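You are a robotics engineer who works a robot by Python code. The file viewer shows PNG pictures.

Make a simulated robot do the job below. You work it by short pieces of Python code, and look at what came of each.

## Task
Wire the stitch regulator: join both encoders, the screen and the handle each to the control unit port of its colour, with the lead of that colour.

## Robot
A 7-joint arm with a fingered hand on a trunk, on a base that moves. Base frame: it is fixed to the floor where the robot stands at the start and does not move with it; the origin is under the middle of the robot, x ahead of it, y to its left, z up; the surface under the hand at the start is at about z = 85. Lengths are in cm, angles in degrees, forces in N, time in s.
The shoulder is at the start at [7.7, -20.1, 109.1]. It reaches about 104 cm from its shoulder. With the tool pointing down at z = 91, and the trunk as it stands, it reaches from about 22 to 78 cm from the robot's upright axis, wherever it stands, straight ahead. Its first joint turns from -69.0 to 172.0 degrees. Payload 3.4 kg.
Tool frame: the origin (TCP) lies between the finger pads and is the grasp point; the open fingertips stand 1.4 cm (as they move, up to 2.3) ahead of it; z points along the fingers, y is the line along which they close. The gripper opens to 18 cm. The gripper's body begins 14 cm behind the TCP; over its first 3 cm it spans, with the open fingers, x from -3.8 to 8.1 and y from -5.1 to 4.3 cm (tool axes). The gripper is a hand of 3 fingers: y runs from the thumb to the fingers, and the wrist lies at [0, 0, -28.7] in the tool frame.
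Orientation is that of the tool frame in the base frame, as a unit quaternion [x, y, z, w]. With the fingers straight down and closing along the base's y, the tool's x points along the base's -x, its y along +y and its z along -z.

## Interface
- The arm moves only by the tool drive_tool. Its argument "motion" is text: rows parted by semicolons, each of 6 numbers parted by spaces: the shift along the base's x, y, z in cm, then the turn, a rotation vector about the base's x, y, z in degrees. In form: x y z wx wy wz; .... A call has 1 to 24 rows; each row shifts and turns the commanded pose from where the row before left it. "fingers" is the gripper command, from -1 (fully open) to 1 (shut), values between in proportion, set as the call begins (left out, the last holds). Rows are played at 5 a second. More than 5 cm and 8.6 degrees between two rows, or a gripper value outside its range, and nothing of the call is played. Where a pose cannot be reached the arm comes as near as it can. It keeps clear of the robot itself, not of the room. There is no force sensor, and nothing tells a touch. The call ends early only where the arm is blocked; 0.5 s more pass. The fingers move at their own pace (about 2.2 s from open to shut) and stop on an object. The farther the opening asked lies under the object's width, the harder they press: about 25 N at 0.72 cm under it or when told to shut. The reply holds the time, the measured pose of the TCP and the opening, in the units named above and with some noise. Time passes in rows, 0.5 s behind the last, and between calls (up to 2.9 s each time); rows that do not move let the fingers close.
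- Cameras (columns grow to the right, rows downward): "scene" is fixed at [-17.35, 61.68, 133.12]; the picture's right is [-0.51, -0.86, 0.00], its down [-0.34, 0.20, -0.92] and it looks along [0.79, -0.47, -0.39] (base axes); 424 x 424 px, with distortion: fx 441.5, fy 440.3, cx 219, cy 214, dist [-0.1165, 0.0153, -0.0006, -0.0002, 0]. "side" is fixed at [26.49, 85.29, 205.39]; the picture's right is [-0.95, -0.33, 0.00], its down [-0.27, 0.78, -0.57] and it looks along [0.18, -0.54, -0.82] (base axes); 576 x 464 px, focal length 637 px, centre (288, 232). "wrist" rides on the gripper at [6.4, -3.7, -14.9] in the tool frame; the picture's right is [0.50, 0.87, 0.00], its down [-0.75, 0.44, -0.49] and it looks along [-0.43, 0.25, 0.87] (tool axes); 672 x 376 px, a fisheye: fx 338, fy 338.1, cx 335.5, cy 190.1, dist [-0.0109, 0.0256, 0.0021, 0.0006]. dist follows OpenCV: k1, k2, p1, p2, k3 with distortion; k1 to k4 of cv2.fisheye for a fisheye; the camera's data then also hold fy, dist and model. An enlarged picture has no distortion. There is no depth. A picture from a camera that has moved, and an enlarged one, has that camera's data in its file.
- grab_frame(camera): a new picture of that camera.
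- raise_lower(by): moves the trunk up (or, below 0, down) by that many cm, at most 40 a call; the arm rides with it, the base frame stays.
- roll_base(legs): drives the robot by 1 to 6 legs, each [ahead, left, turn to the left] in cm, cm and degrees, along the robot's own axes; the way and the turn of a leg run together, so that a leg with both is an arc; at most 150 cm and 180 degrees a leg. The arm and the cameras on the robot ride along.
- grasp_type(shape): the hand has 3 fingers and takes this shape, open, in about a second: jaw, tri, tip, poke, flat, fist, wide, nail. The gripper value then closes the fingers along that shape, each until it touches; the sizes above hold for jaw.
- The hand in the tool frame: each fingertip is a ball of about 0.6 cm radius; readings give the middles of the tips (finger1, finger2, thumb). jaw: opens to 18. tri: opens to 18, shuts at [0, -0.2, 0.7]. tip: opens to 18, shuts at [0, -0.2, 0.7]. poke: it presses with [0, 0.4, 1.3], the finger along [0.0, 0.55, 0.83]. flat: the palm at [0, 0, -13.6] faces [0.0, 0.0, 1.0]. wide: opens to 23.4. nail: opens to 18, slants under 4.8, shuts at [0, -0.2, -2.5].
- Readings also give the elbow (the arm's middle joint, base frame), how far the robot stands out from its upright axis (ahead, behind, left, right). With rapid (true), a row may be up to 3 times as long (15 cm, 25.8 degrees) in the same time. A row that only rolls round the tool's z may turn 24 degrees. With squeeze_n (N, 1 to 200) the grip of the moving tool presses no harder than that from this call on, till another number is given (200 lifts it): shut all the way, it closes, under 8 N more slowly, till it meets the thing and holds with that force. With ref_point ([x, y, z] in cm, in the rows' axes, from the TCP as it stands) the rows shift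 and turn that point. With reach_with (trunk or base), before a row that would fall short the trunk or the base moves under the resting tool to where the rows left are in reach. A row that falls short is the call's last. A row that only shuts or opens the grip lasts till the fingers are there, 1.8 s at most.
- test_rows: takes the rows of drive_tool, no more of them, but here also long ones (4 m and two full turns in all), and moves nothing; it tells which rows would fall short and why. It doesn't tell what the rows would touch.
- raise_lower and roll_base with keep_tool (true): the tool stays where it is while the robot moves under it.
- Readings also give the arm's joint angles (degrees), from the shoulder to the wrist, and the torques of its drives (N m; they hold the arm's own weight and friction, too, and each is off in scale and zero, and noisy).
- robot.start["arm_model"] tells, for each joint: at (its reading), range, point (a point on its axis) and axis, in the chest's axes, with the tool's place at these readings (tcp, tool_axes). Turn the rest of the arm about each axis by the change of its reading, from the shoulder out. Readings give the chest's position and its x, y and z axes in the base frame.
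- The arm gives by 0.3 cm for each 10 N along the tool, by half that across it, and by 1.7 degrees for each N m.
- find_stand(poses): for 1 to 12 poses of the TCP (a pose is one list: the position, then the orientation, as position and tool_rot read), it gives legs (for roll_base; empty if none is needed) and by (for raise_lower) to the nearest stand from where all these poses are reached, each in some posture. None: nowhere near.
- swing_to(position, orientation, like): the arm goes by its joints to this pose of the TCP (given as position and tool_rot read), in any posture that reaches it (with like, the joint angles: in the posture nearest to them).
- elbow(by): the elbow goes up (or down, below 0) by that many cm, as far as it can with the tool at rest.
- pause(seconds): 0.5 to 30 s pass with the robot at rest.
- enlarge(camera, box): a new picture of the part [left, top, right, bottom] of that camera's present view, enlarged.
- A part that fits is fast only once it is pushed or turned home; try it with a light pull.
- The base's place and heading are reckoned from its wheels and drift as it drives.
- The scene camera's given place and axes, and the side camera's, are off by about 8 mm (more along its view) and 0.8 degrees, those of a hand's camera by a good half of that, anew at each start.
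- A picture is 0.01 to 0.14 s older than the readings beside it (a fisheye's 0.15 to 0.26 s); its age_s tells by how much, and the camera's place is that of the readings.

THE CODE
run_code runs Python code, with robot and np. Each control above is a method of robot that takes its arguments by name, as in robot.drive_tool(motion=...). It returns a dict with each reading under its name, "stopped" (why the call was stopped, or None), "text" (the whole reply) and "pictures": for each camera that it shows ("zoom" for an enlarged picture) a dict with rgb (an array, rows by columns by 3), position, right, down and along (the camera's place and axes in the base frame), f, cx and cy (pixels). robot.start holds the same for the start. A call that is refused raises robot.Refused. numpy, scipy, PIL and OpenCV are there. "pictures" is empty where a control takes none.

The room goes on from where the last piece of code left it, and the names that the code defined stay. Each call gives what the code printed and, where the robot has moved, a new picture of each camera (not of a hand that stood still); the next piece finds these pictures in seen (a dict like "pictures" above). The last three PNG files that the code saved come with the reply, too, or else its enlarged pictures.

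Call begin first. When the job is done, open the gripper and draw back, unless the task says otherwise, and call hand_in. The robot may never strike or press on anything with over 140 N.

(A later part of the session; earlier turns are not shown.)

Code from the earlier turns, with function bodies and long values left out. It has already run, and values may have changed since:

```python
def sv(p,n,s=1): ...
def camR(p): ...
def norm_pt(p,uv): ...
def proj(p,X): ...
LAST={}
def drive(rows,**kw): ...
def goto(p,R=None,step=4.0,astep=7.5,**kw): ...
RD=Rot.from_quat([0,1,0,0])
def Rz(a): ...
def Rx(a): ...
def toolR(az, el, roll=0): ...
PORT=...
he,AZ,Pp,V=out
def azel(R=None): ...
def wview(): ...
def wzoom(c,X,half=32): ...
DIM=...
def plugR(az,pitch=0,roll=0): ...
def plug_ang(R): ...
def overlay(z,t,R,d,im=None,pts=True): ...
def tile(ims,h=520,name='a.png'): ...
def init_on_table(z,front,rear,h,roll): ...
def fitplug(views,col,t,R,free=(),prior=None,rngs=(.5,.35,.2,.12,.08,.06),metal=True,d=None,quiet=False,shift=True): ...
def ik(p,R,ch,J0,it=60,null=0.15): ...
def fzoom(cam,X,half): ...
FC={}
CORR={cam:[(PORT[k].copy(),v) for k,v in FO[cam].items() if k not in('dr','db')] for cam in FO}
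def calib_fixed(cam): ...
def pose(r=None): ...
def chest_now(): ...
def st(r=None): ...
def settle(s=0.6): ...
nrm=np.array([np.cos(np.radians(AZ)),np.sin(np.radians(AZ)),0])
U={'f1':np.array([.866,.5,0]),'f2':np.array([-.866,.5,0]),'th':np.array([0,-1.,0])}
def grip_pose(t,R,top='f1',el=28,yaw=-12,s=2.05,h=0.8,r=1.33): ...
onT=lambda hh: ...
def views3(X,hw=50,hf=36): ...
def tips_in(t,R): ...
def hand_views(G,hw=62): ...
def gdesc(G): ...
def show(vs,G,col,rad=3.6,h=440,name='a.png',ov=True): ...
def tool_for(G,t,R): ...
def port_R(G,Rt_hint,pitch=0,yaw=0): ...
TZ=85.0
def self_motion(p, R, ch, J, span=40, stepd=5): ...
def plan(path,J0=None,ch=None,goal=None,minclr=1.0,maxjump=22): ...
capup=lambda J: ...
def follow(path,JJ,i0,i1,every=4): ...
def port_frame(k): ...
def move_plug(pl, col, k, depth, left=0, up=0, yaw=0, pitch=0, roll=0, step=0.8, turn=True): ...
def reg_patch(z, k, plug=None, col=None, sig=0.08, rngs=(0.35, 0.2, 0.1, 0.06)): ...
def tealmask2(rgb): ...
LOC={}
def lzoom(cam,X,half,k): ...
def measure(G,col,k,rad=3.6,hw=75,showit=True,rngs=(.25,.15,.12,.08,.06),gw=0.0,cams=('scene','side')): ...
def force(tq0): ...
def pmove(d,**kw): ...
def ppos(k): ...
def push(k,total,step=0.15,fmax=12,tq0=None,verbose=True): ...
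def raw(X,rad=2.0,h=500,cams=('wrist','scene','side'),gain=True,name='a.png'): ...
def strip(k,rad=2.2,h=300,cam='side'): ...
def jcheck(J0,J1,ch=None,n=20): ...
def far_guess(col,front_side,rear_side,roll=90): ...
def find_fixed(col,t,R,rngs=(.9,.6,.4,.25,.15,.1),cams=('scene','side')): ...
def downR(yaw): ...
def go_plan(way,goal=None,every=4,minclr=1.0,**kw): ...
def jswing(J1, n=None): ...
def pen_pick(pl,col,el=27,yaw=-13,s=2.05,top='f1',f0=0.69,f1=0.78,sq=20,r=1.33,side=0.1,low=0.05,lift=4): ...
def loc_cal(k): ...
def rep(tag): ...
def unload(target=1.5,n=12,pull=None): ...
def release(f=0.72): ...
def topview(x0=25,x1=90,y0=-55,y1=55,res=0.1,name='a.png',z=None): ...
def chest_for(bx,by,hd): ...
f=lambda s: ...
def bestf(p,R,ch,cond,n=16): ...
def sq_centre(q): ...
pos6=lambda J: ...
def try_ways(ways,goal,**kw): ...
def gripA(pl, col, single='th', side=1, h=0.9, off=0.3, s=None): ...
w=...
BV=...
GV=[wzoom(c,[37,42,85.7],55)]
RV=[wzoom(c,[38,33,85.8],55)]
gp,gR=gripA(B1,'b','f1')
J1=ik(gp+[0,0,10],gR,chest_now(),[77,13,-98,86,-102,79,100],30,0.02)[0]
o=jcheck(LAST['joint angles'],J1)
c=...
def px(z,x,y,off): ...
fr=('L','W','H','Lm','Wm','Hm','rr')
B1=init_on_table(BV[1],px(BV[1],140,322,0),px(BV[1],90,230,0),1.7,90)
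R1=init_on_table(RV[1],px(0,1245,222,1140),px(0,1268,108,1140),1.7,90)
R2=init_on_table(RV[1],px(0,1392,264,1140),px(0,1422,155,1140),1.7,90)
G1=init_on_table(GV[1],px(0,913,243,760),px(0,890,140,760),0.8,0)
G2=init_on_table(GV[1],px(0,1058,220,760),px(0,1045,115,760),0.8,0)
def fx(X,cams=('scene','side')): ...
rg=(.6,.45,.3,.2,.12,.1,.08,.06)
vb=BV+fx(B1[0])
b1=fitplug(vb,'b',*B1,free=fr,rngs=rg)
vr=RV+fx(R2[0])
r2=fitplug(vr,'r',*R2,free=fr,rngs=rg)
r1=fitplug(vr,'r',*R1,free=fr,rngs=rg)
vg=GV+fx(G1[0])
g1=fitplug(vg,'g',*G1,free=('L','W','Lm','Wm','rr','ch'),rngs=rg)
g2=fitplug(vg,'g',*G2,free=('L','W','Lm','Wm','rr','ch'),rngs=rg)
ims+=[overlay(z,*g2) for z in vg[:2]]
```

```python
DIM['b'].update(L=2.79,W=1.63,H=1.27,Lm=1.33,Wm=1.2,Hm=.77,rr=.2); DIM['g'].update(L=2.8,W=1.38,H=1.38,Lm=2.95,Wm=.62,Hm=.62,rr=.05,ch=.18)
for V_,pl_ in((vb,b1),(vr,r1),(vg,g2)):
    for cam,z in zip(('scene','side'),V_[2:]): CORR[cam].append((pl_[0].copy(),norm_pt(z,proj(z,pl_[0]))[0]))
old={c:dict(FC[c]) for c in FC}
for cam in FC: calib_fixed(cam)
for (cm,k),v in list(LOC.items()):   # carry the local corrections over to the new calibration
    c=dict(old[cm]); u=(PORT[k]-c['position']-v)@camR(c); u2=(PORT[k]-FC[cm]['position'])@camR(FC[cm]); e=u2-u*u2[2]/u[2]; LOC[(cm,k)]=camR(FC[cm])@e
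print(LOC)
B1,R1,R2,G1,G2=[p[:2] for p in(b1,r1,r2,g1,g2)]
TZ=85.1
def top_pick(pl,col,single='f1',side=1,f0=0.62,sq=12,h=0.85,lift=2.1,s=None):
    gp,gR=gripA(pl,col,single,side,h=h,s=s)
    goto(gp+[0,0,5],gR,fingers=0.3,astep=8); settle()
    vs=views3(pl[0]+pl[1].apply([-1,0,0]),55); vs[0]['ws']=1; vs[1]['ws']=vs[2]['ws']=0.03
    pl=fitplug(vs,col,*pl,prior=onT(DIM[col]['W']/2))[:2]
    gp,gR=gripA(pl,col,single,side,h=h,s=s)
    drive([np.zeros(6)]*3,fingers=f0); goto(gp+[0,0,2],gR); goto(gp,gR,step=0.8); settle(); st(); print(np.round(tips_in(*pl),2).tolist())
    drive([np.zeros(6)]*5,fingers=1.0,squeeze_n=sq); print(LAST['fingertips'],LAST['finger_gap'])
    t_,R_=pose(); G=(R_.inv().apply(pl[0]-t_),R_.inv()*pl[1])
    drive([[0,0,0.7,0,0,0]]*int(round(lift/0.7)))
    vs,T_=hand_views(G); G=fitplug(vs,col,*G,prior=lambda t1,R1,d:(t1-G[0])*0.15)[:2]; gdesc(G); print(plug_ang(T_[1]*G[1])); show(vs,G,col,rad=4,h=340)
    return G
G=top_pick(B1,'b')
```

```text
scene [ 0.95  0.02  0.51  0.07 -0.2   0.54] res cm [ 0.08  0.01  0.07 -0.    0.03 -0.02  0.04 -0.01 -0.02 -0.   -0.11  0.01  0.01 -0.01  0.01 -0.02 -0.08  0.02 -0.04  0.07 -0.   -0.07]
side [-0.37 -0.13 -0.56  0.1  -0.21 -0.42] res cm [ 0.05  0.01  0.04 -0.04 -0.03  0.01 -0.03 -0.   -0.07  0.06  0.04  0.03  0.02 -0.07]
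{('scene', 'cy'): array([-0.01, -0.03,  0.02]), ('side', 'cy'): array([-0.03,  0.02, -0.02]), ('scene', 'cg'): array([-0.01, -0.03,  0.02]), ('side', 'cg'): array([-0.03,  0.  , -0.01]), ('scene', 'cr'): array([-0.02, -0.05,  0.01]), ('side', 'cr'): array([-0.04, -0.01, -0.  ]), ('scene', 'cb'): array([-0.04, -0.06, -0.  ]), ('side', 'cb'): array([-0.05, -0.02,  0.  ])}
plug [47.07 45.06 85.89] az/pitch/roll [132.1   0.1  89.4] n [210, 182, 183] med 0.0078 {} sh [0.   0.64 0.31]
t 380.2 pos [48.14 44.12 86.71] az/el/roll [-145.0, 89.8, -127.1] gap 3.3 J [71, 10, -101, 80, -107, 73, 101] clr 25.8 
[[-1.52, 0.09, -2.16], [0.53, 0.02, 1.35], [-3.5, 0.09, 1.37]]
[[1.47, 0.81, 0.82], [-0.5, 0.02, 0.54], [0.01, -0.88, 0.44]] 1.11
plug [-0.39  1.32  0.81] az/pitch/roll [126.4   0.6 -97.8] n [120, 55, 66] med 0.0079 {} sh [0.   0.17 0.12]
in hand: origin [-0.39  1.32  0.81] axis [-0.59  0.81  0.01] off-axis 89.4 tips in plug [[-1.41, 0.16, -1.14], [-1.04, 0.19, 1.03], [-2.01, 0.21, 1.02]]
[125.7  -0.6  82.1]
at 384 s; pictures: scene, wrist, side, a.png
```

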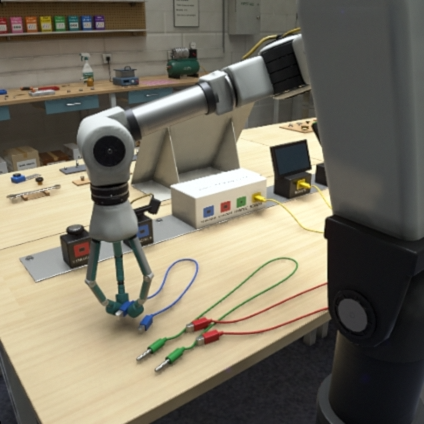

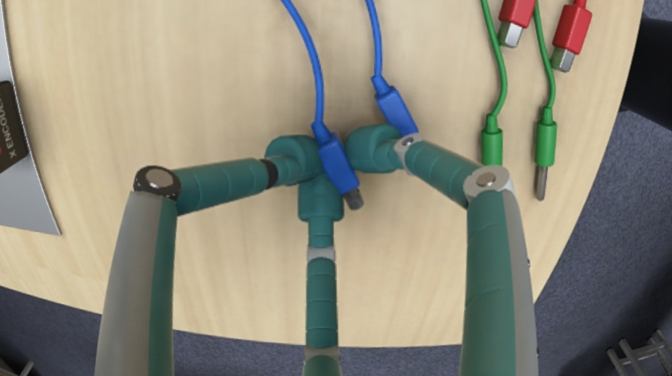

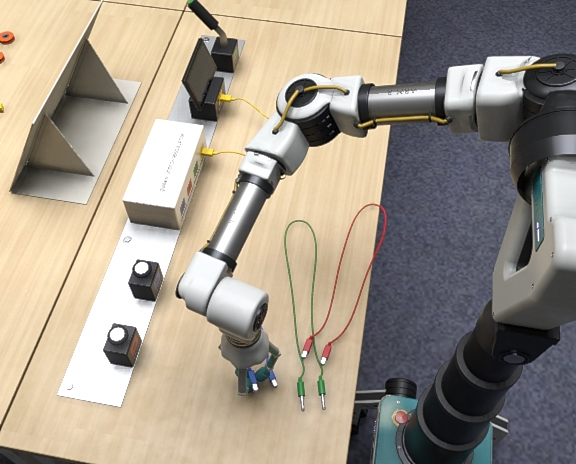

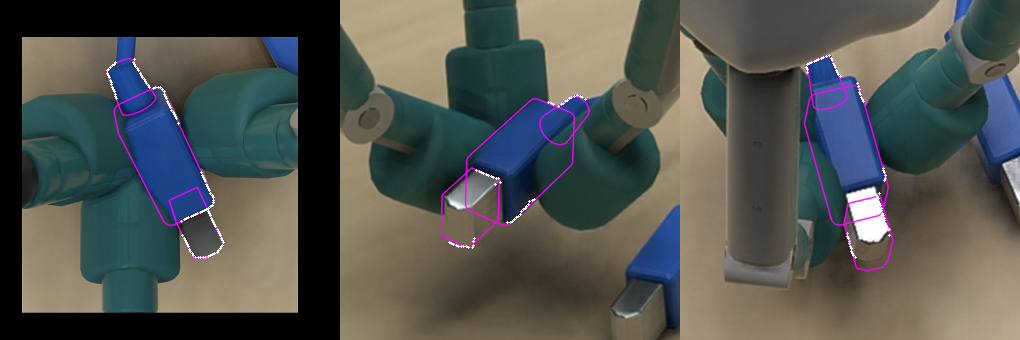

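```python
def top_place(G,col,xy,az,via=None,carry=2.0):
    t_,R_=pose(); pl=(t_+R_.apply(G[0]),R_*G[1]); a=plug_ang(pl[1]); hh=DIM[col]['W']/2
    tgt=np.r_[xy,TZ+hh]; Rt=plugR(az,0,90*np.sign(a[2])) if not DIM[col].get('round') else plugR(az,0,a[2])
    goto(*tool_for(G,tgt+[0,0,carry],Rt),step=1.5,astep=6); st()
    goto(*tool_for(G,tgt+[0,0,0.08],Rt),step=0.6); settle()
    drive([np.zeros(6)]*3,fingers=0.58); drive([[0,0,1.5,0,0,0]]*4); settle()
    vs=views3(tgt+Rt.apply([-1,0,0]),60); vs[0]['ws']=0.5; vs[1]['ws']=vs[2]['ws']=0.06
    pl=fitplug(vs,col,tgt,Rt,rngs=(.9,.6,.4,.25,.15,.1,.06))[:2]; show(vs,pl,col,h=320,rad=5); return pl
B1=top_place(G,'b',[53.5,46.5],110)
gp,gR=grip_pose(*B1,el=27,yaw=-13); print(bestf(gp,gR,chest_now(),lambda J:J[5]>0))
```

```text
t 386.1 pos [54.51 45.47 88.55] az/el/roll [-163.8, 82.3, -130.3] gap 1.22 J [71, 4, -96, 59, -98, 79, 98] clr 27.0 
plug [53.43 46.53 85.79] az/pitch/roll [110.    0.4  85.7] n [205, 213, 184] med 0.009 {} sh [0.01 0.26 0.18]
(27, 5.2, [62, 32, -120, 80, 12, 28, 99])
at 392 s; pictures: scene, wrist, side, a.png
```

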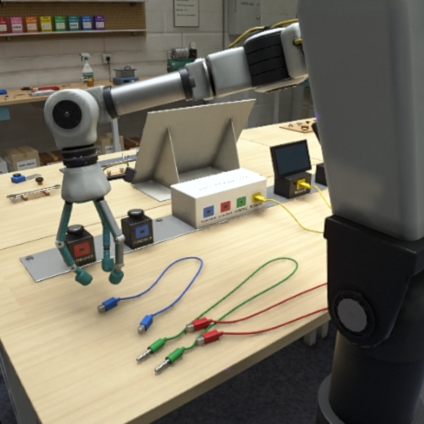

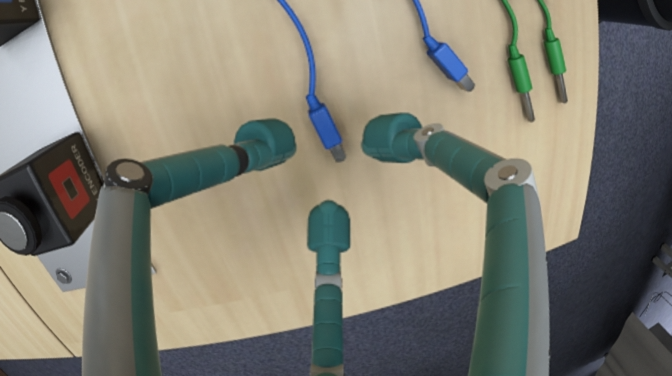

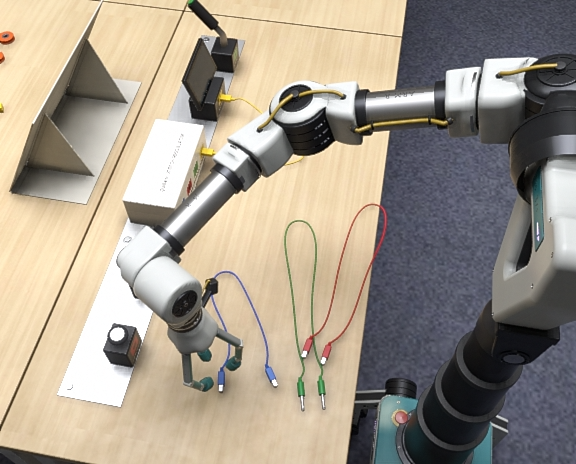

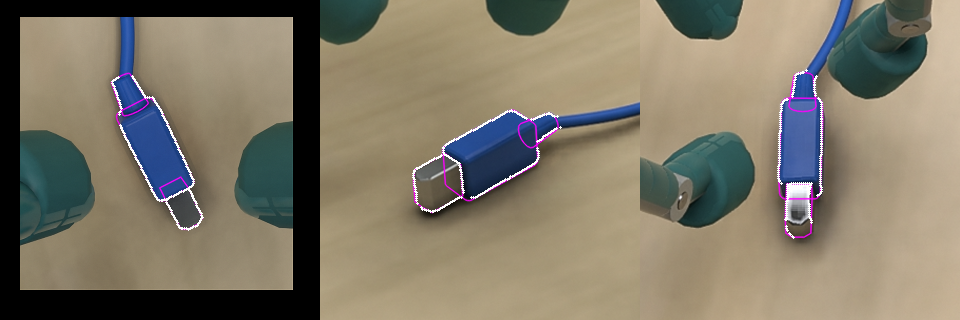

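```python
def to_pen(pl,col,el=27,yaw=-13,top='f1',seed=[65,35,-120,80,0,40,110],zmin=93):
    gp,gR=grip_pose(*pl,el=el,yaw=yaw,top=top); goto(np.r_[pose()[0][:2],max(pose()[0][2],99)])
    J1,e,m,_,_=ik(gp+[0,0,12],gR,chest_now(),seed,30,0.02); print(np.round(J1),e,m); o=jcheck(LAST['joint angles'],J1)
    if e>0.1 or o[:,2].min()<zmin or o[:,3].max()>-7: print('not safe'); return None
    jswing(J1)
    if not go_plan([(gp+[0,0,4.5],gR)],goal=pos6,every=3): return None
    drive([np.zeros(6)]*2,fingers=0.3); settle()
    vs=views3(pl[0]+pl[1].apply([-1,0,0]),55); vs[0]['ws']=1; vs[1]['ws']=vs[2]['ws']=0.06
    pl=fitplug(vs,col,*pl)[:2]; show(vs,pl,col,h=300,rad=4); return pl
pl=to_pen(B1,'b',el=28)
if pl:
    B1=pl; TZ=B1[0][2]-0.81; print(TZ); TZ=float(np.clip(TZ,85.0,85.12))
    G=pen_pick(B1,'b',el=28,f0=0.66,f1=0.765,r=1.4,low=0.0)
    Rp=port_R(G,toolR(33,11,-30)); print(azel(tool_for(G,PORT['cb'],Rp)[1]))
```

```text
[  73.   40. -118.   94.   -3.   23.  120.] 1.6280579355608324e-14 28.505883562458024
tcp zmin 98.7, tcp nearest to faces -17.2, wrist -13.4 (z 128), clr 16.3
t 397.9 pos [54.09 44.08 98.98] az/el/roll [97.1, 27.9, -120.0] gap 3.82 J [74, 40, -119, 96, -4, 22, 121] clr 16.7 
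cost 1 margin 29 clr 9.2 end 9.2 endJ [64, 36, -116, 85, -2, 25, 113]
t 399.7 pos [54.13 44.29 91.34] az/el/roll [97.0, 27.9, -120.1] gap 3.82 J [64, 36, -116, 86, -2, 25, 113] clr 9.4 
plug [53.36 46.5  85.75] az/pitch/roll [110.2   0.2  89.9] n [208, 206, 172] med 0.0065 {} sh [0.   0.34 0.18]
84.93631668079414
t 405.4 pos [54.01 44.08 87.24] az/el/roll [97.2, 28.3, -119.6] gap 3.03 J [60, 34, -115, 80, -1, 27, 110] clr 5.8 
[[-0.9, 3.02, 0.23], [-2.85, 0.22, 1.59], [-1.92, 0.2, -2.06]] [3.76 0.95 0.94]
[3.05 0.97 0.81] [21.67, 3.37, 7.3, 3.86, -0.55, 0.46, -0.24]
[[0.47, 0.29, 0.55], [-0.94, 0.8, 0.64], [0.03, -1.21, 0.54]] 1.33
t 410.0 pos [53.93 44.1  90.73] az/el/roll [97.3, 28.3, -119.7] gap 1.27 J [64, 36, -116, 85, -2, 25, 113] clr 9.1 
plug [ 0.27 -0.35  2.46] az/pitch/roll [  5.8  63.9 -67.9] n [76, 114, 61] med 0.0126 {} sh [0.   0.18 0.43]
in hand: origin [ 0.27 -0.35  2.46] axis [0.44 0.04 0.9 ] off-axis 26.1 tips in plug [[-1.62, 1.05, 0.08], [-2.11, 0.13, 1.08], [-1.87, 0.2, -0.98]]
[107.5  -4.1  91.2]
(np.float64(32.6), np.float64(9.5), np.float64(-25.9))
at 411 s; pictures: scene, wrist, side, a.png
```

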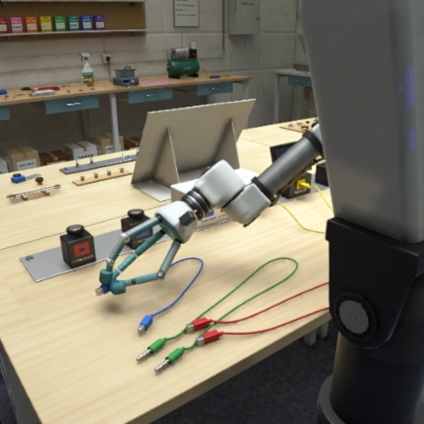

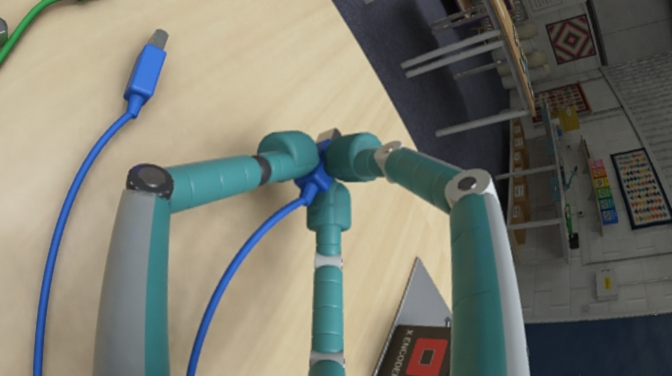

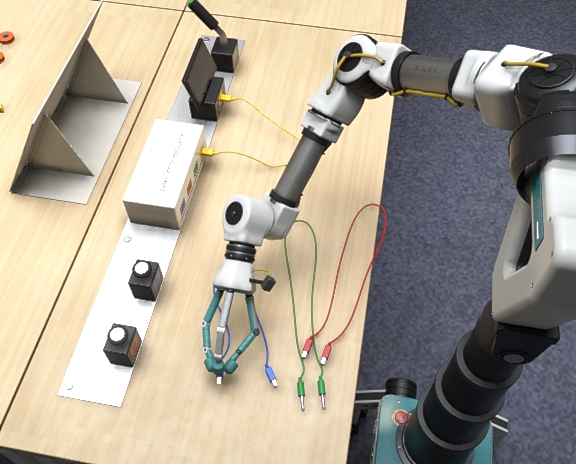

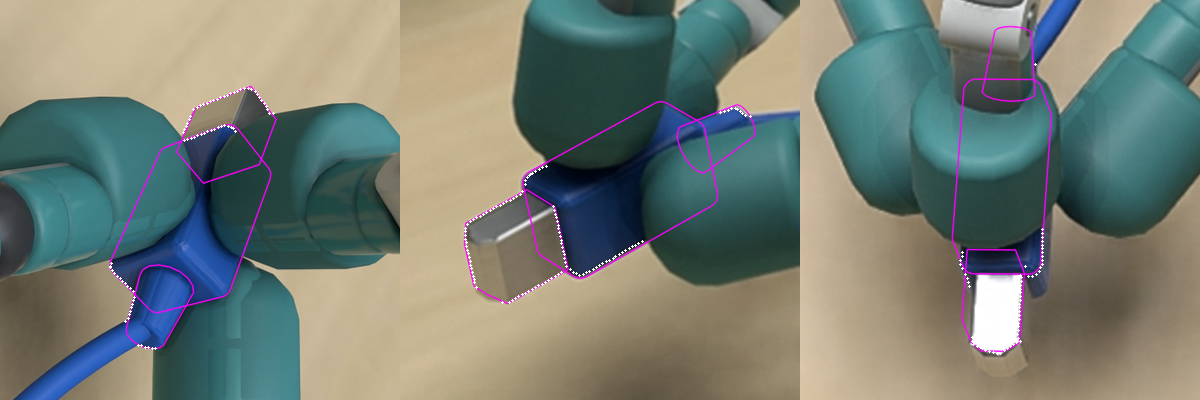

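```python
TZ=85.03
K='cb'; Rp=port_R(G,toolR(33,11,-30),pitch=-1)
pa,Ra=tool_for(G,PORT[K]-4.3*nrm,Rp)
ways=[[(np.array([57,38,94.]),toolR(82,e,-105)),(np.array([63,24,93.]),toolR(55,e,-60)),(pa+[-2,0,1.5],Ra),(pa,Ra)] for e in(8,4)]
cap2=lambda J:0 if (J[5]>25 and J[4]>88) else 200
w=try_ways(ways,cap2)
if w and go_plan(w,goal=cap2,every=3): G,pl,tip,ang=measure(G,'b',K,rad=4.5,rngs=(.45,.3,.2,.12,.08,.06))
```

```text
cost 11 margin 31 clr 3.5 end 3.5 endJ [19, 59, -65, 97, 89, 27, 121]
cost 11 margin 31 clr 3.5 end 3.5 endJ [19, 59, -65, 97, 89, 27, 121]
t 420.9 pos [70.05  9.25 89.73] az/el/roll [32.7, 10.6, -25.3] gap 1.28 J [17, 59, -62, 98, 89, 25, 120] clr 3.7 
tip (in,left,up) [-2.89  0.07 -0.15] by old G [-2.92 -0.13 -0.1 ] y/p/r [ 2.8 -3.3  0.9] | G [ 0.19 -0.4   2.55] [0.38 0.05 0.92] n [59, 76, 97] reg (array([ 0.04, -0.17, -0.02]), [24, 24, 24, 24], 0.003) [0.0, 0.02, 0.02]
at 422 s; pictures: scene, wrist, side, a.png
```

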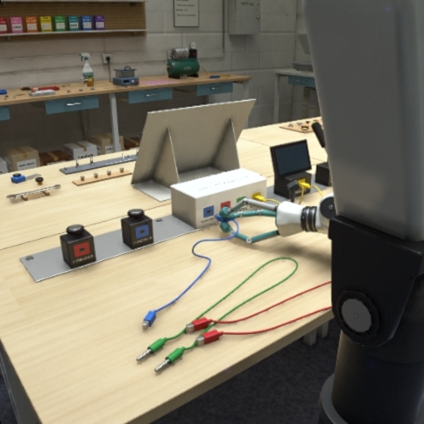

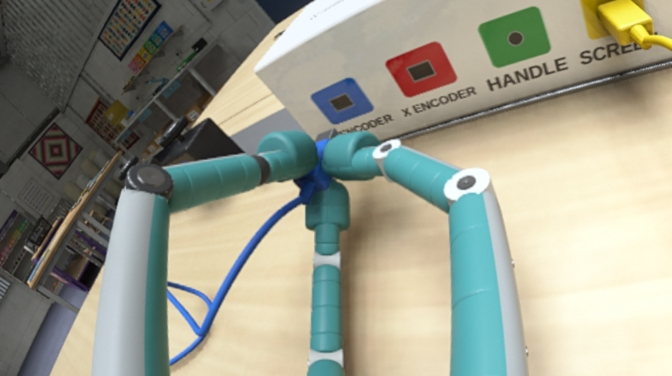

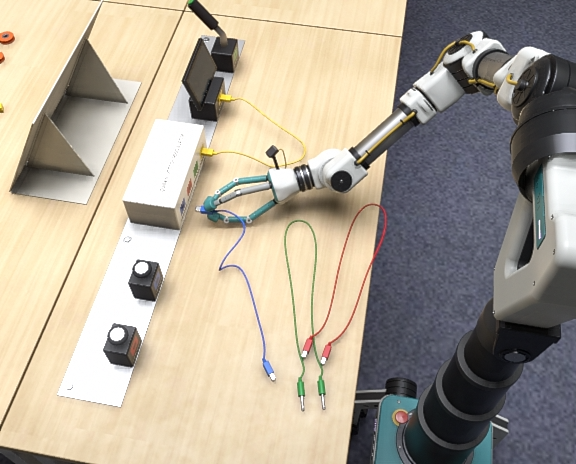

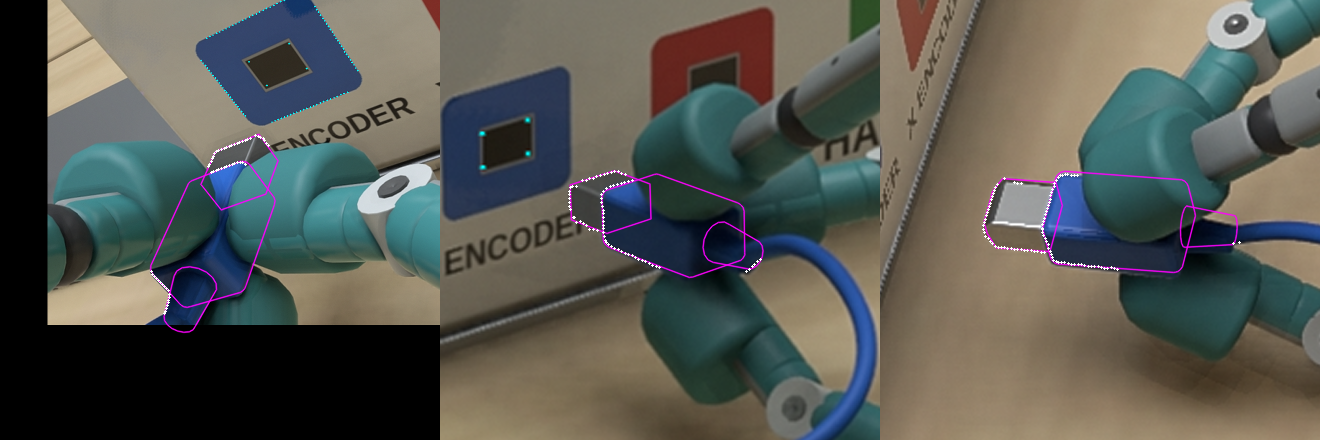

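```python
move_plug(pl,'b',K,-1.3,pitch=-1.0,yaw=-1); st()
G,pl,tip,ang=measure(G,'b',K,rad=3.6,gw=0.3)
```

```text
t 422.7 pos [71.58  9.57 89.48] az/el/roll [28.8, 8.9, -27.1] gap 1.28 J [16, 56, -60, 96, 95, 27, 112] clr 2.8 
tip (in,left,up) [-1.34 -0.04  0.01] by old G [-1.38 -0.07  0.01] y/p/r [-1.1 -0.7 -0.5] | G [ 0.18 -0.41  2.6 ] [0.39 0.05 0.92] n [67, 58, 92] reg (array([ 0.05, -0.19,  0.02]), [24, 24, 0, 14], 0.002) [0.0, 0.03, 0.03]
at 423 s; pictures: scene, wrist, side, a.png
```

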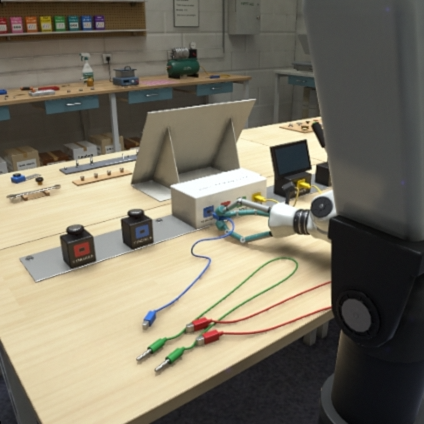

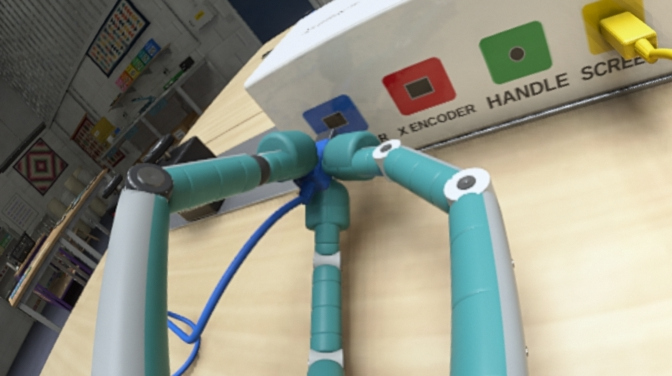

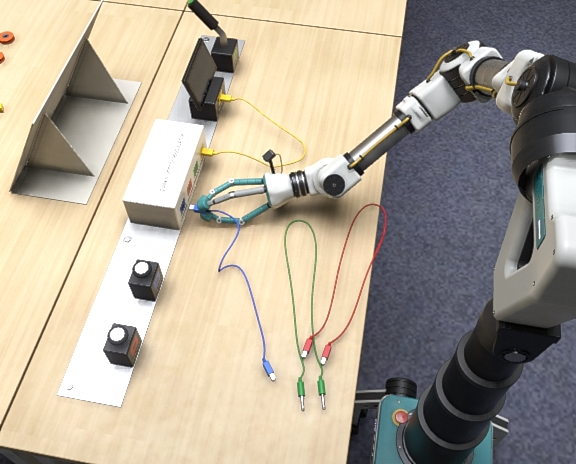

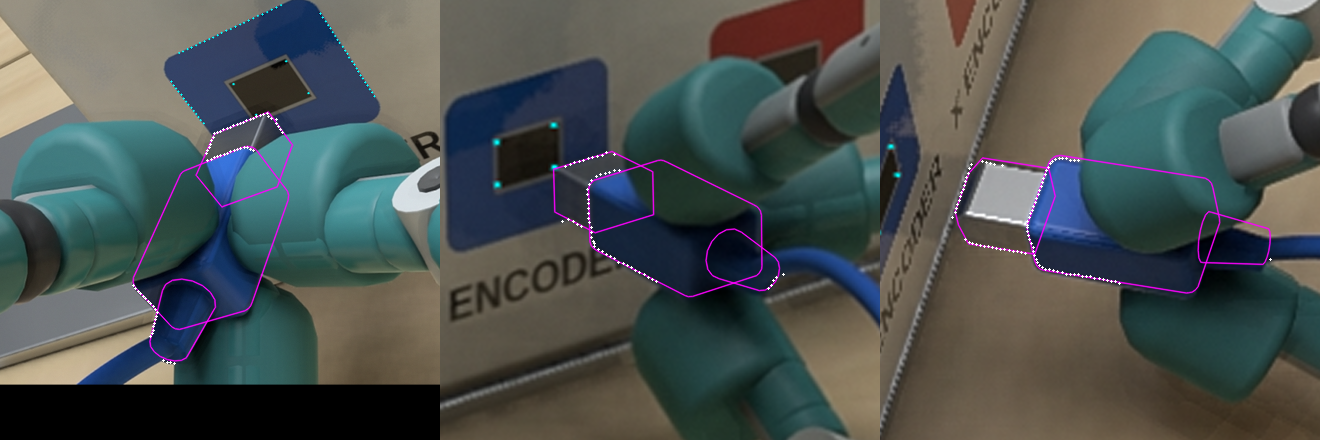

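```python
move_plug(pl,'b',K,-0.45,turn=False,step=0.5)
done,tq0=push(K,1.9,fmax=6); st()
ims=[strip(K,2,360),strip(K,2,360,'scene')]; tile(ims,360)
```

```text
0.15 [-3.98 -0.8  -0.1 ] F [0. 0. 0.] 1.28 
0.30 [-3.93 -0.82 -0.02] F [ 1.6 -0.1 -1. ] 1.28 
0.45 [-3.67 -0.73  0.06] F [ 0.1 -0.2 -0.1] 1.28 
0.60 [-3.72 -0.76 -0.02] F [-0.4 -0.3  0.5] 1.28 
0.75 [-3.47 -0.79 -0.04] F [ 2.1  0.2 -0.2] 1.28 
0.90 [-3.28 -0.75  0.05] F [ 4.   0.5 -0.5] 1.34 
1.05 [-3.31 -0.8   0.04] F [3.9 0.8 0. ] 1.35 
1.20 [-3.14 -0.93 -0.03] F [ 5.4  1.3 -1.1] 1.34 
1.35 [-3.06 -0.87 -0.02] F [ 5.2  1.3 -0.3] 1.35 
1.50 [-3.02 -0.88 -0.04] F [ 6.1  1.6 -0.5] 1.35 
t 432.3 pos [73.67  9.78 89.48] az/el/roll [28.8, 9.1, -27.3] gap 1.35 J [18, 54, -59, 93, 94, 25, 113] clr 2.8
at 432 s; pictures: scene, wrist, side, a.png
```

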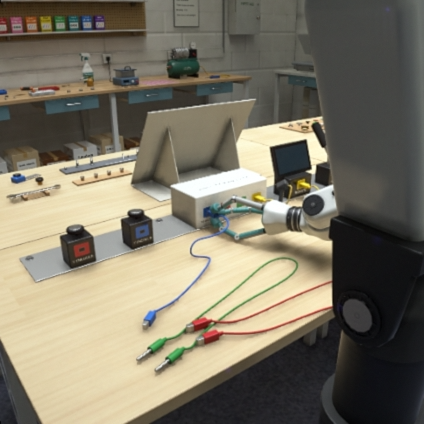

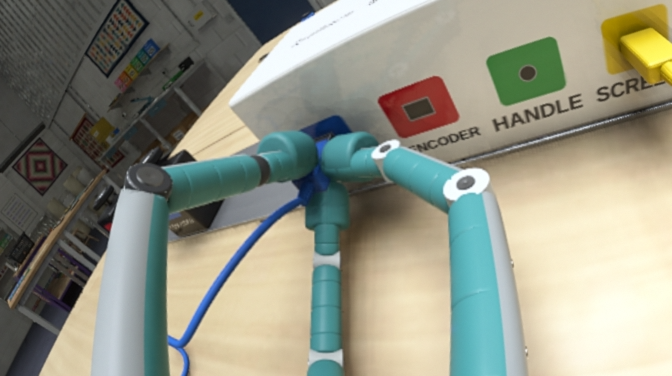

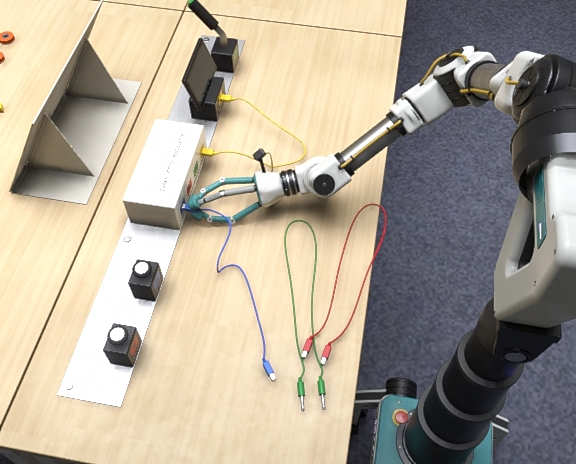

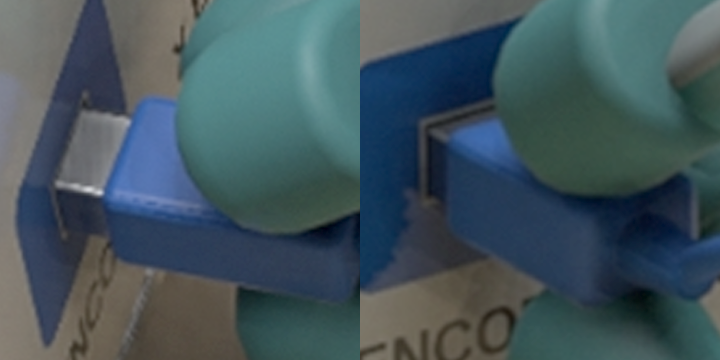

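```python
def home(fmax=24,n=14,d=(0.22,0,0.01)):
    pmove([0.05,0,0.02],squeeze_n=30); ims=[]
    for i in range(n):
        pmove(list(d)); rep(i)
        if i%3==2: ims.append(strip(K,1.8,280))
        if force(tq0)[0]>fmax: break
    settle(1); ims.append(strip(K,1.8,280)); tile(ims,280)
home()
```

```text
0 [-2.86 -0.86 -0.02] F [ 9.3  2.9 -0.9] 1.39
1 [-2.8  -0.86  0.01] F [12.4  3.3 -1.1] 1.38
2 [-2.41 -0.94 -0.03] F [11.7  3.  -2.4] 1.42
3 [-2.3  -0.86 -0.1 ] F [12.   3.9 -1.3] 1.44
4 [-2.26 -0.89 -0.1 ] F [14.3  3.7 -1.4] 1.43
5 [-2.18 -0.91  0.04] F [16.7  4.4 -2.5] 1.5
6 [-2.05 -1.03  0.12] F [20.2  6.5 -3. ] 1.52
7 [-1.89 -1.   -0.01] F [23.4  7.3 -3.7] 1.57
8 [-1.82 -1.25  0.01] F [25.9  7.6 -4.7] 1.6
at 441 s; pictures: scene, wrist, side, a.png
```

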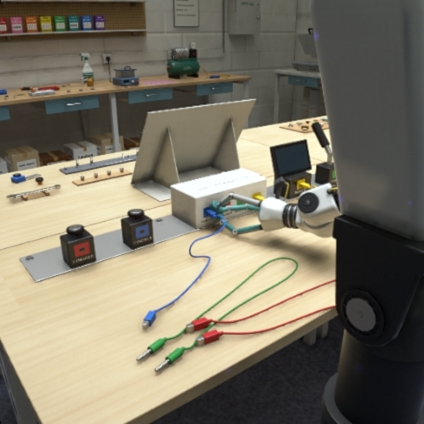

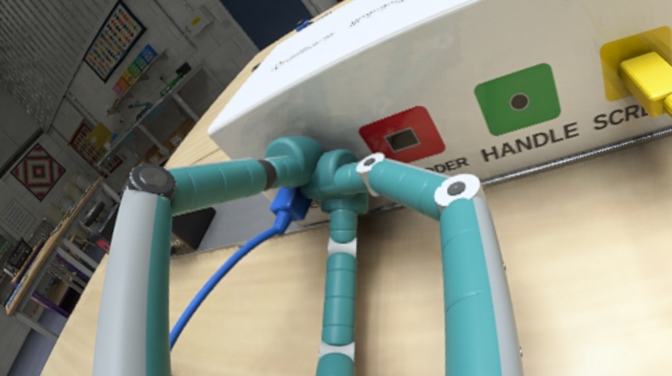

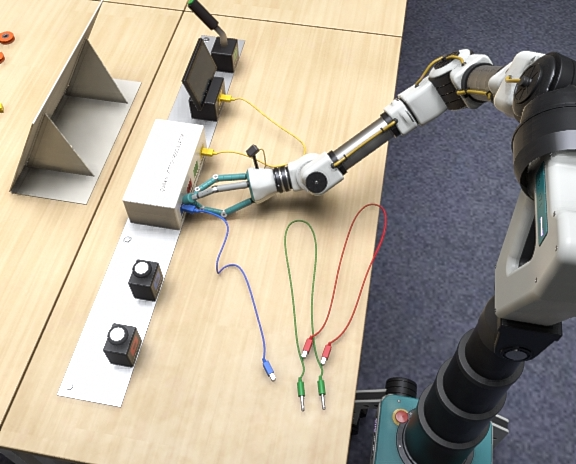

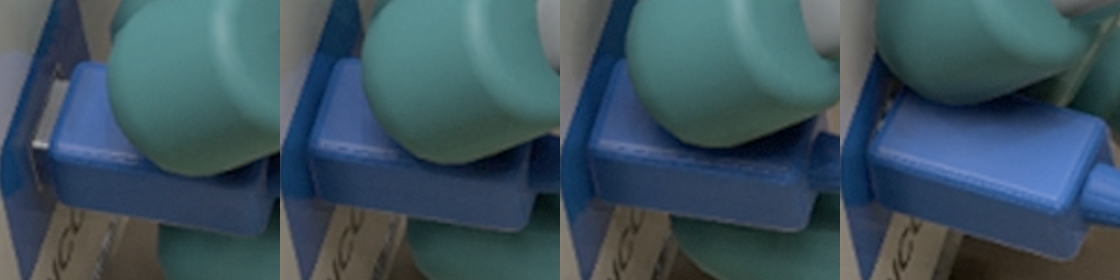

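```python
rep('now'); print(LAST['fingertips'])
for d in ([-0.5,-0.3,0],[-0.6,-0.4,0],[-0.8,-0.4,0],[-1,-0.4,0.1],[-1,-0.4,0.2],[-1.5,-0.5,0.6]): pmove(d); rep(str(d))
settle(); st(); raw(PORT[K]-1.5*nrm,3.2,h=450)
```

```text
now [-1.02 -1.62  0.24] F [12.6 13.  -3.4] 1.24
[[-0.74, -0.43, -0.09], [0.63, 0.64, 0.11], [-0.03, -0.71, 0.37]]
[-0.5, -0.3, 0] [-1.56 -1.64  0.4 ] F [10.1 10.  -5. ] 0.0
[-0.6, -0.4, 0] [-1.64 -1.78  0.15] F [-1.   4.8  1.3] 0.0
[-0.8, -0.4, 0] [-2.43 -1.86  0.12] F [-0.4  0.9 -0.3] 0.0
[-1, -0.4, 0.1] [-3.6  -2.27  0.07] F [-1.1 -1.   0.4] 0.0
[-1, -0.4, 0.2] [-4.55 -2.66  0.35] F [-1.3 -0.9  0.4] 0.0
[-1.5, -0.5, 0.6] [-5.97 -3.31  0.98] F [-5.6 -1.8  2. ] 0.0
t 447.2 pos [71.06  6.95 90.56] az/el/roll [28.7, 8.5, -27.1] gap 0.0 J [15, 59, -60, 98, 92, 28, 116] clr 3.7
at 451 s; pictures: scene, wrist, side, a.png
```

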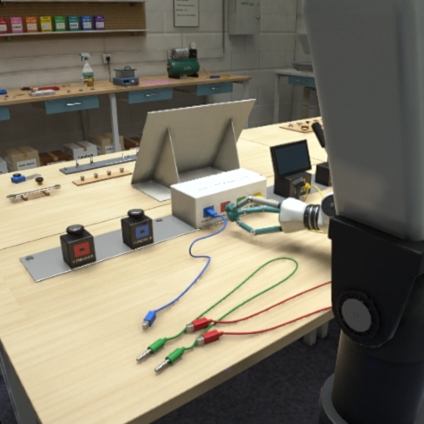

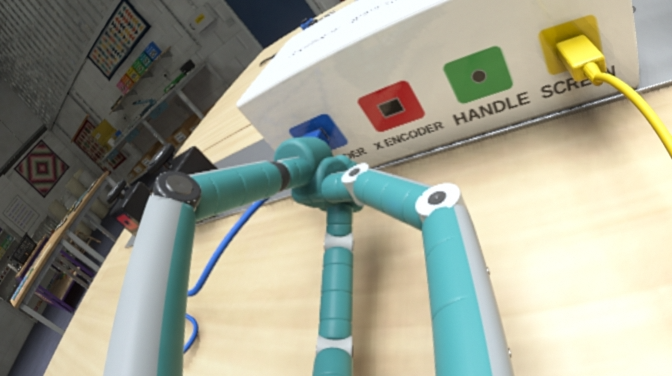

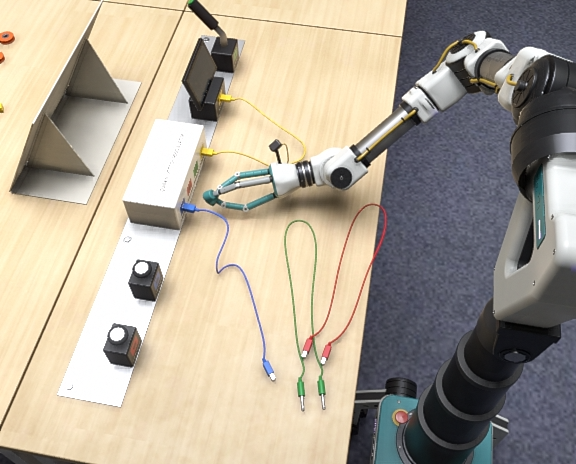

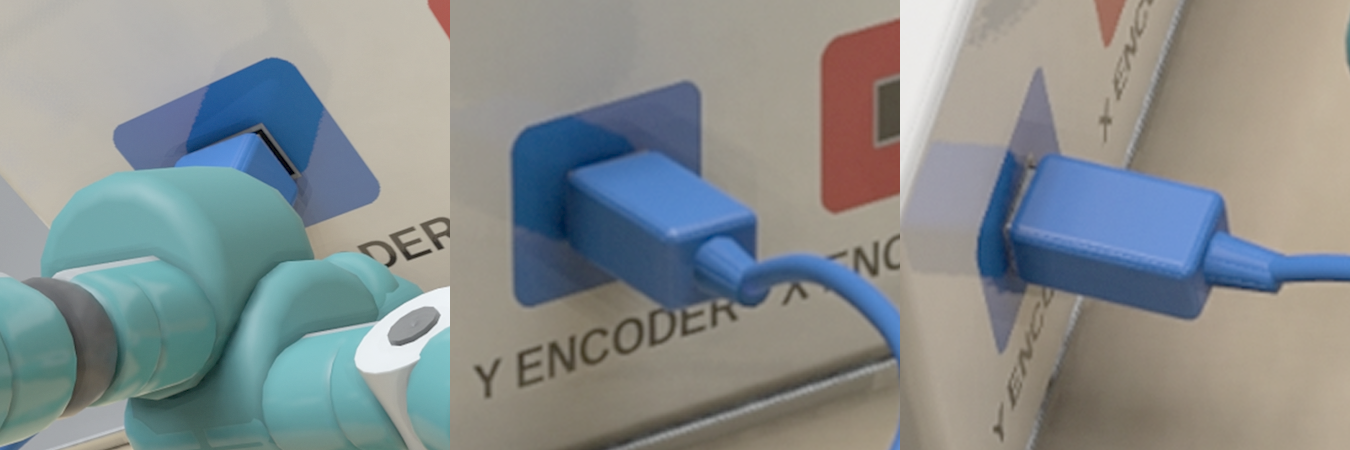

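```python
drive([np.zeros(6),[0,0,.3,0,0,0],np.zeros(6),np.zeros(6)],fingers=0.64); print(LAST['fingertips'])
def seated(col,k,pl=None,showit=True,rad=3.4,rngs=(.4,.3,.2,.12,.08,.06),hw=70):
    settle(); c=wview(); pl=pl or (PORT[k].copy(),plugR(AZ,0,0)); X=PORT[k]-1.3*nrm
    zw=wzoom(c,X,hw); rg=reg_patch(zw,k,pl,col); vs=[zw,lzoom('scene',X,36,k),lzoom('side',X,39,k)]
    vs[0]['ws']=0.6 if rg else 0.06; vs[1]['ws']=vs[2]['ws']=0.25
    pr=lambda t1,R1,d:np.r_[Rz(AZ).inv().apply(t1+R1.apply([DIM[col]['Lm']*0.6,0,0])-PORT[k])[1:]*0.3]
    p2=fitplug(vs,col,*pl,rngs=rngs,quiet=True,metal=False,prior=pr)[:2]
    print(k,'shoulder (in,left,up)',Rz(AZ).inv().apply(p2[0]-PORT[k]),'y/p/r',plug_ang(Rz(AZ).inv()*p2[1]),'n',[len(z['_S']) for z in vs],'reg',rg and rg[0])
    if showit: show(vs,p2,col,rad=rad,h=400)
    return p2,(rg[0] if rg else np.zeros(3))
Rt=toolR(13,9.5,-28)
p1=PORT[K]+Rz(AZ).apply([-7.3,-2.2,1.2])
if go_plan([(p1,Rt)],goal=cap2,every=2): pl,sh=seated('b',K,(PORT[K]-0.15*nrm,plugR(AZ-6,0,0)))
```

```text
[[1.91, 1.06, 0.73], [-2.0, 1.12, 0.7], [0.03, -2.14, 0.64]]
cost 9 margin 39 clr 3.9 end 4.5 endJ [17, 57, -62, 105, 123, 44, 87]
t 456.7 pos [69.64  7.92 90.73] az/el/roll [13.0, 9.2, -27.9] gap 3.33 J [14, 56, -58, 106, 122, 43, 85] clr 4.6 
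cb shoulder (in,left,up) [-0.09  0.04 -0.02] y/p/r [-4.7  0.5  0.4] n [77, 57, 136] reg [ 0.06 -0.16  0.07]
at 457 s; pictures: scene, wrist, side, a.png
```

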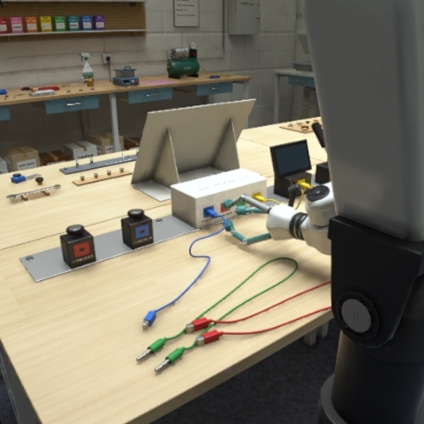

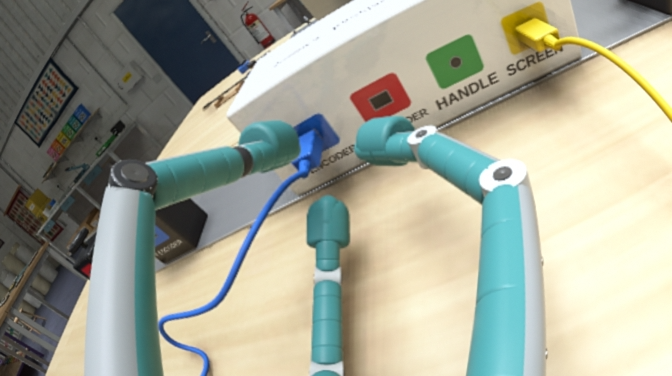

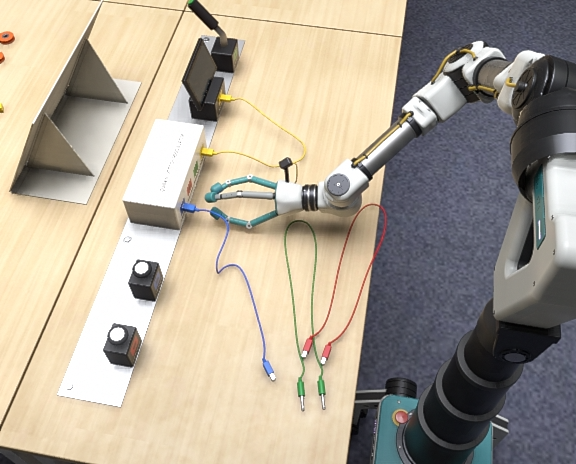

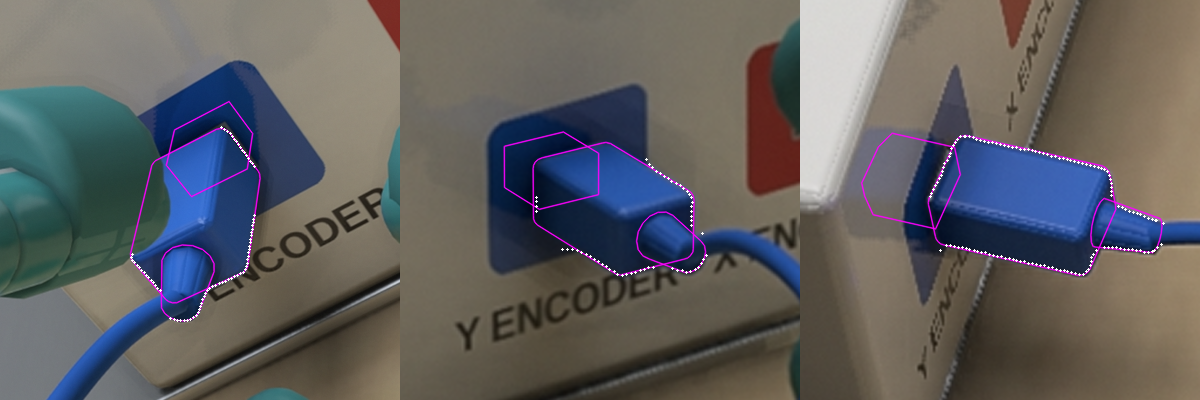

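```python
Rt=pose()[1]; X=pl[0]+pl[1].apply([-3.65,0,0]); p1=X-Rt.apply([0,0,0.7])-sh
goto(p1-1.0*nrm+[0,0,0.3],step=1.0); goto(p1,step=0.5); settle(); print(np.round(tips_in(*pl)+pl[1].inv().apply(sh),2).tolist())
drive([np.zeros(6)]*4,fingers=0.915,squeeze_n=12); print(LAST['fingertips'],LAST['finger_gap'])
pmove([0.05,0,0]); tq0=np.array(LAST['joint torques']); ims=[strip(K,2.6,320)]
for i in range(10):
    pmove([0.2,-0.03,0]); rep(i)
    if force(tq0)[0]>17: break
ims+=[strip(K,2.6,320),strip(K,2.6,320,'scene')]; tile(ims,320); print(LAST['fingertips'])
```

```text
[[-3.45, -2.14, 0.18], [-4.22, 1.22, -1.73], [-3.69, 1.1, 2.05]]
[[0.77, 0.43, 0.62], [-0.49, 0.31, 0.62], [-0.02, -0.88, 0.66]] 0.82
0 [-4.46  0.4  -0.12] F [ 2.1  0.4 -0.1] 0.54
1 [-4.38  0.42  0.05] F [ 4.4  0.6 -0.2] 0.54
2 [-4.43  0.4  -0.14] F [ 7.3  1.  -0.7] 0.6
3 [-4.4   0.4  -0.16] F [ 9.1  1.1 -0.7] 0.64
4 [-4.26  0.41 -0.13] F [13.2  0.5 -1.6] 0.68
5 [-4.24  0.38 -0.13] F [16.6  0.3 -2.5] 0.72
6 [-4.21  0.37 -0.11] F [19.7  0.3 -3.5] 0.73
[[0.49, 0.42, 0.57], [-0.77, 0.38, 0.72], [0.01, -0.91, 0.68]]
at 467 s; pictures: scene, wrist, side, a.png
```

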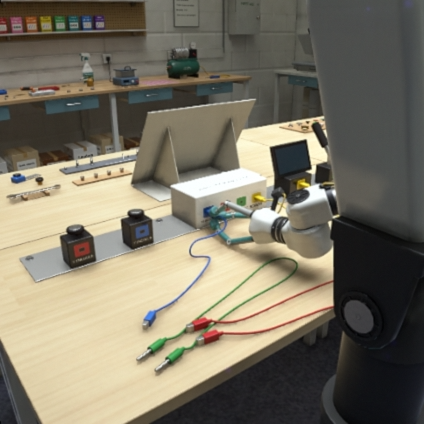

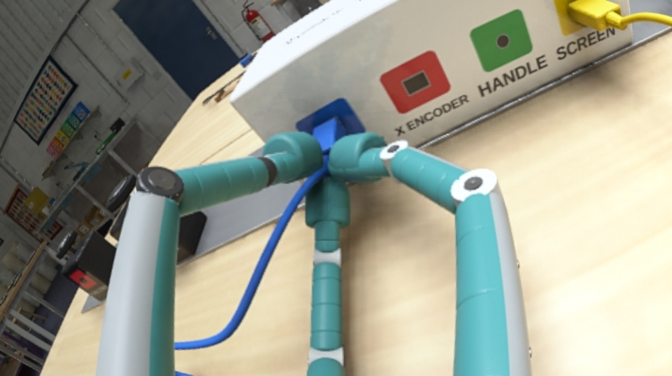

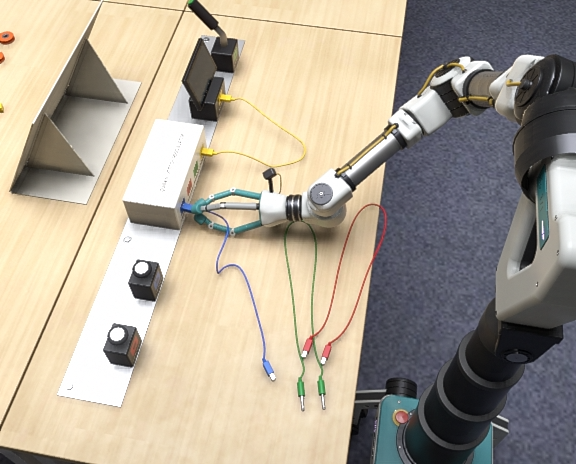

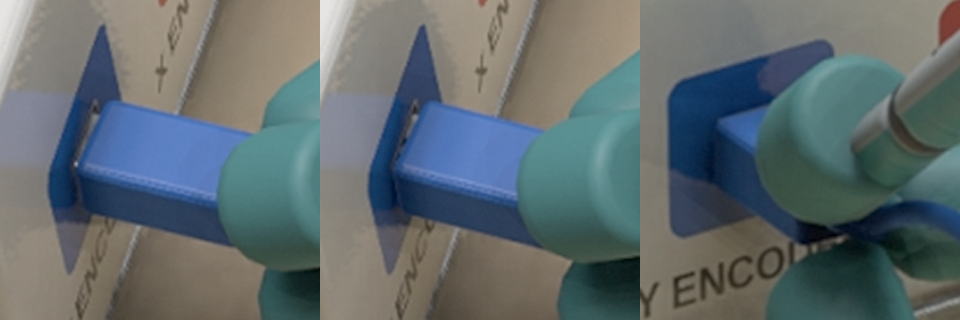

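```python
ims=[]
for i in range(6):
    pmove([0,-0.13,0.04]); rep(i)
    if i%2: ims.append(strip(K,1.8,320))
    if force(tq0)[1]<-6: break
settle(1); ims.append(strip(K,1.8,320)); tile(ims,320); print(LAST['fingertips'])
```

```text
0 [-4.25  0.4  -0.07] F [19.  -0.7 -2.7] 0.81
1 [-4.12  0.12  0.04] F [18.2 -0.9 -2.6] 0.72
2 [-4.08  0.09  0.06] F [17.4 -1.8 -2.1] 0.78
3 [-4.23  0.   -0.02] F [17.6 -1.9 -2.6] 0.81
4 [-4.23 -0.04 -0.  ] F [17.7 -2.5 -2.7] 0.79
5 [-4.25 -0.15  0.14] F [16.2 -3.8 -2. ] 0.61
[[0.41, 0.37, 0.56], [-0.82, 0.55, 0.69], [0.0, -0.84, 0.57]]
at 472 s; pictures: scene, wrist, side, a.png
```

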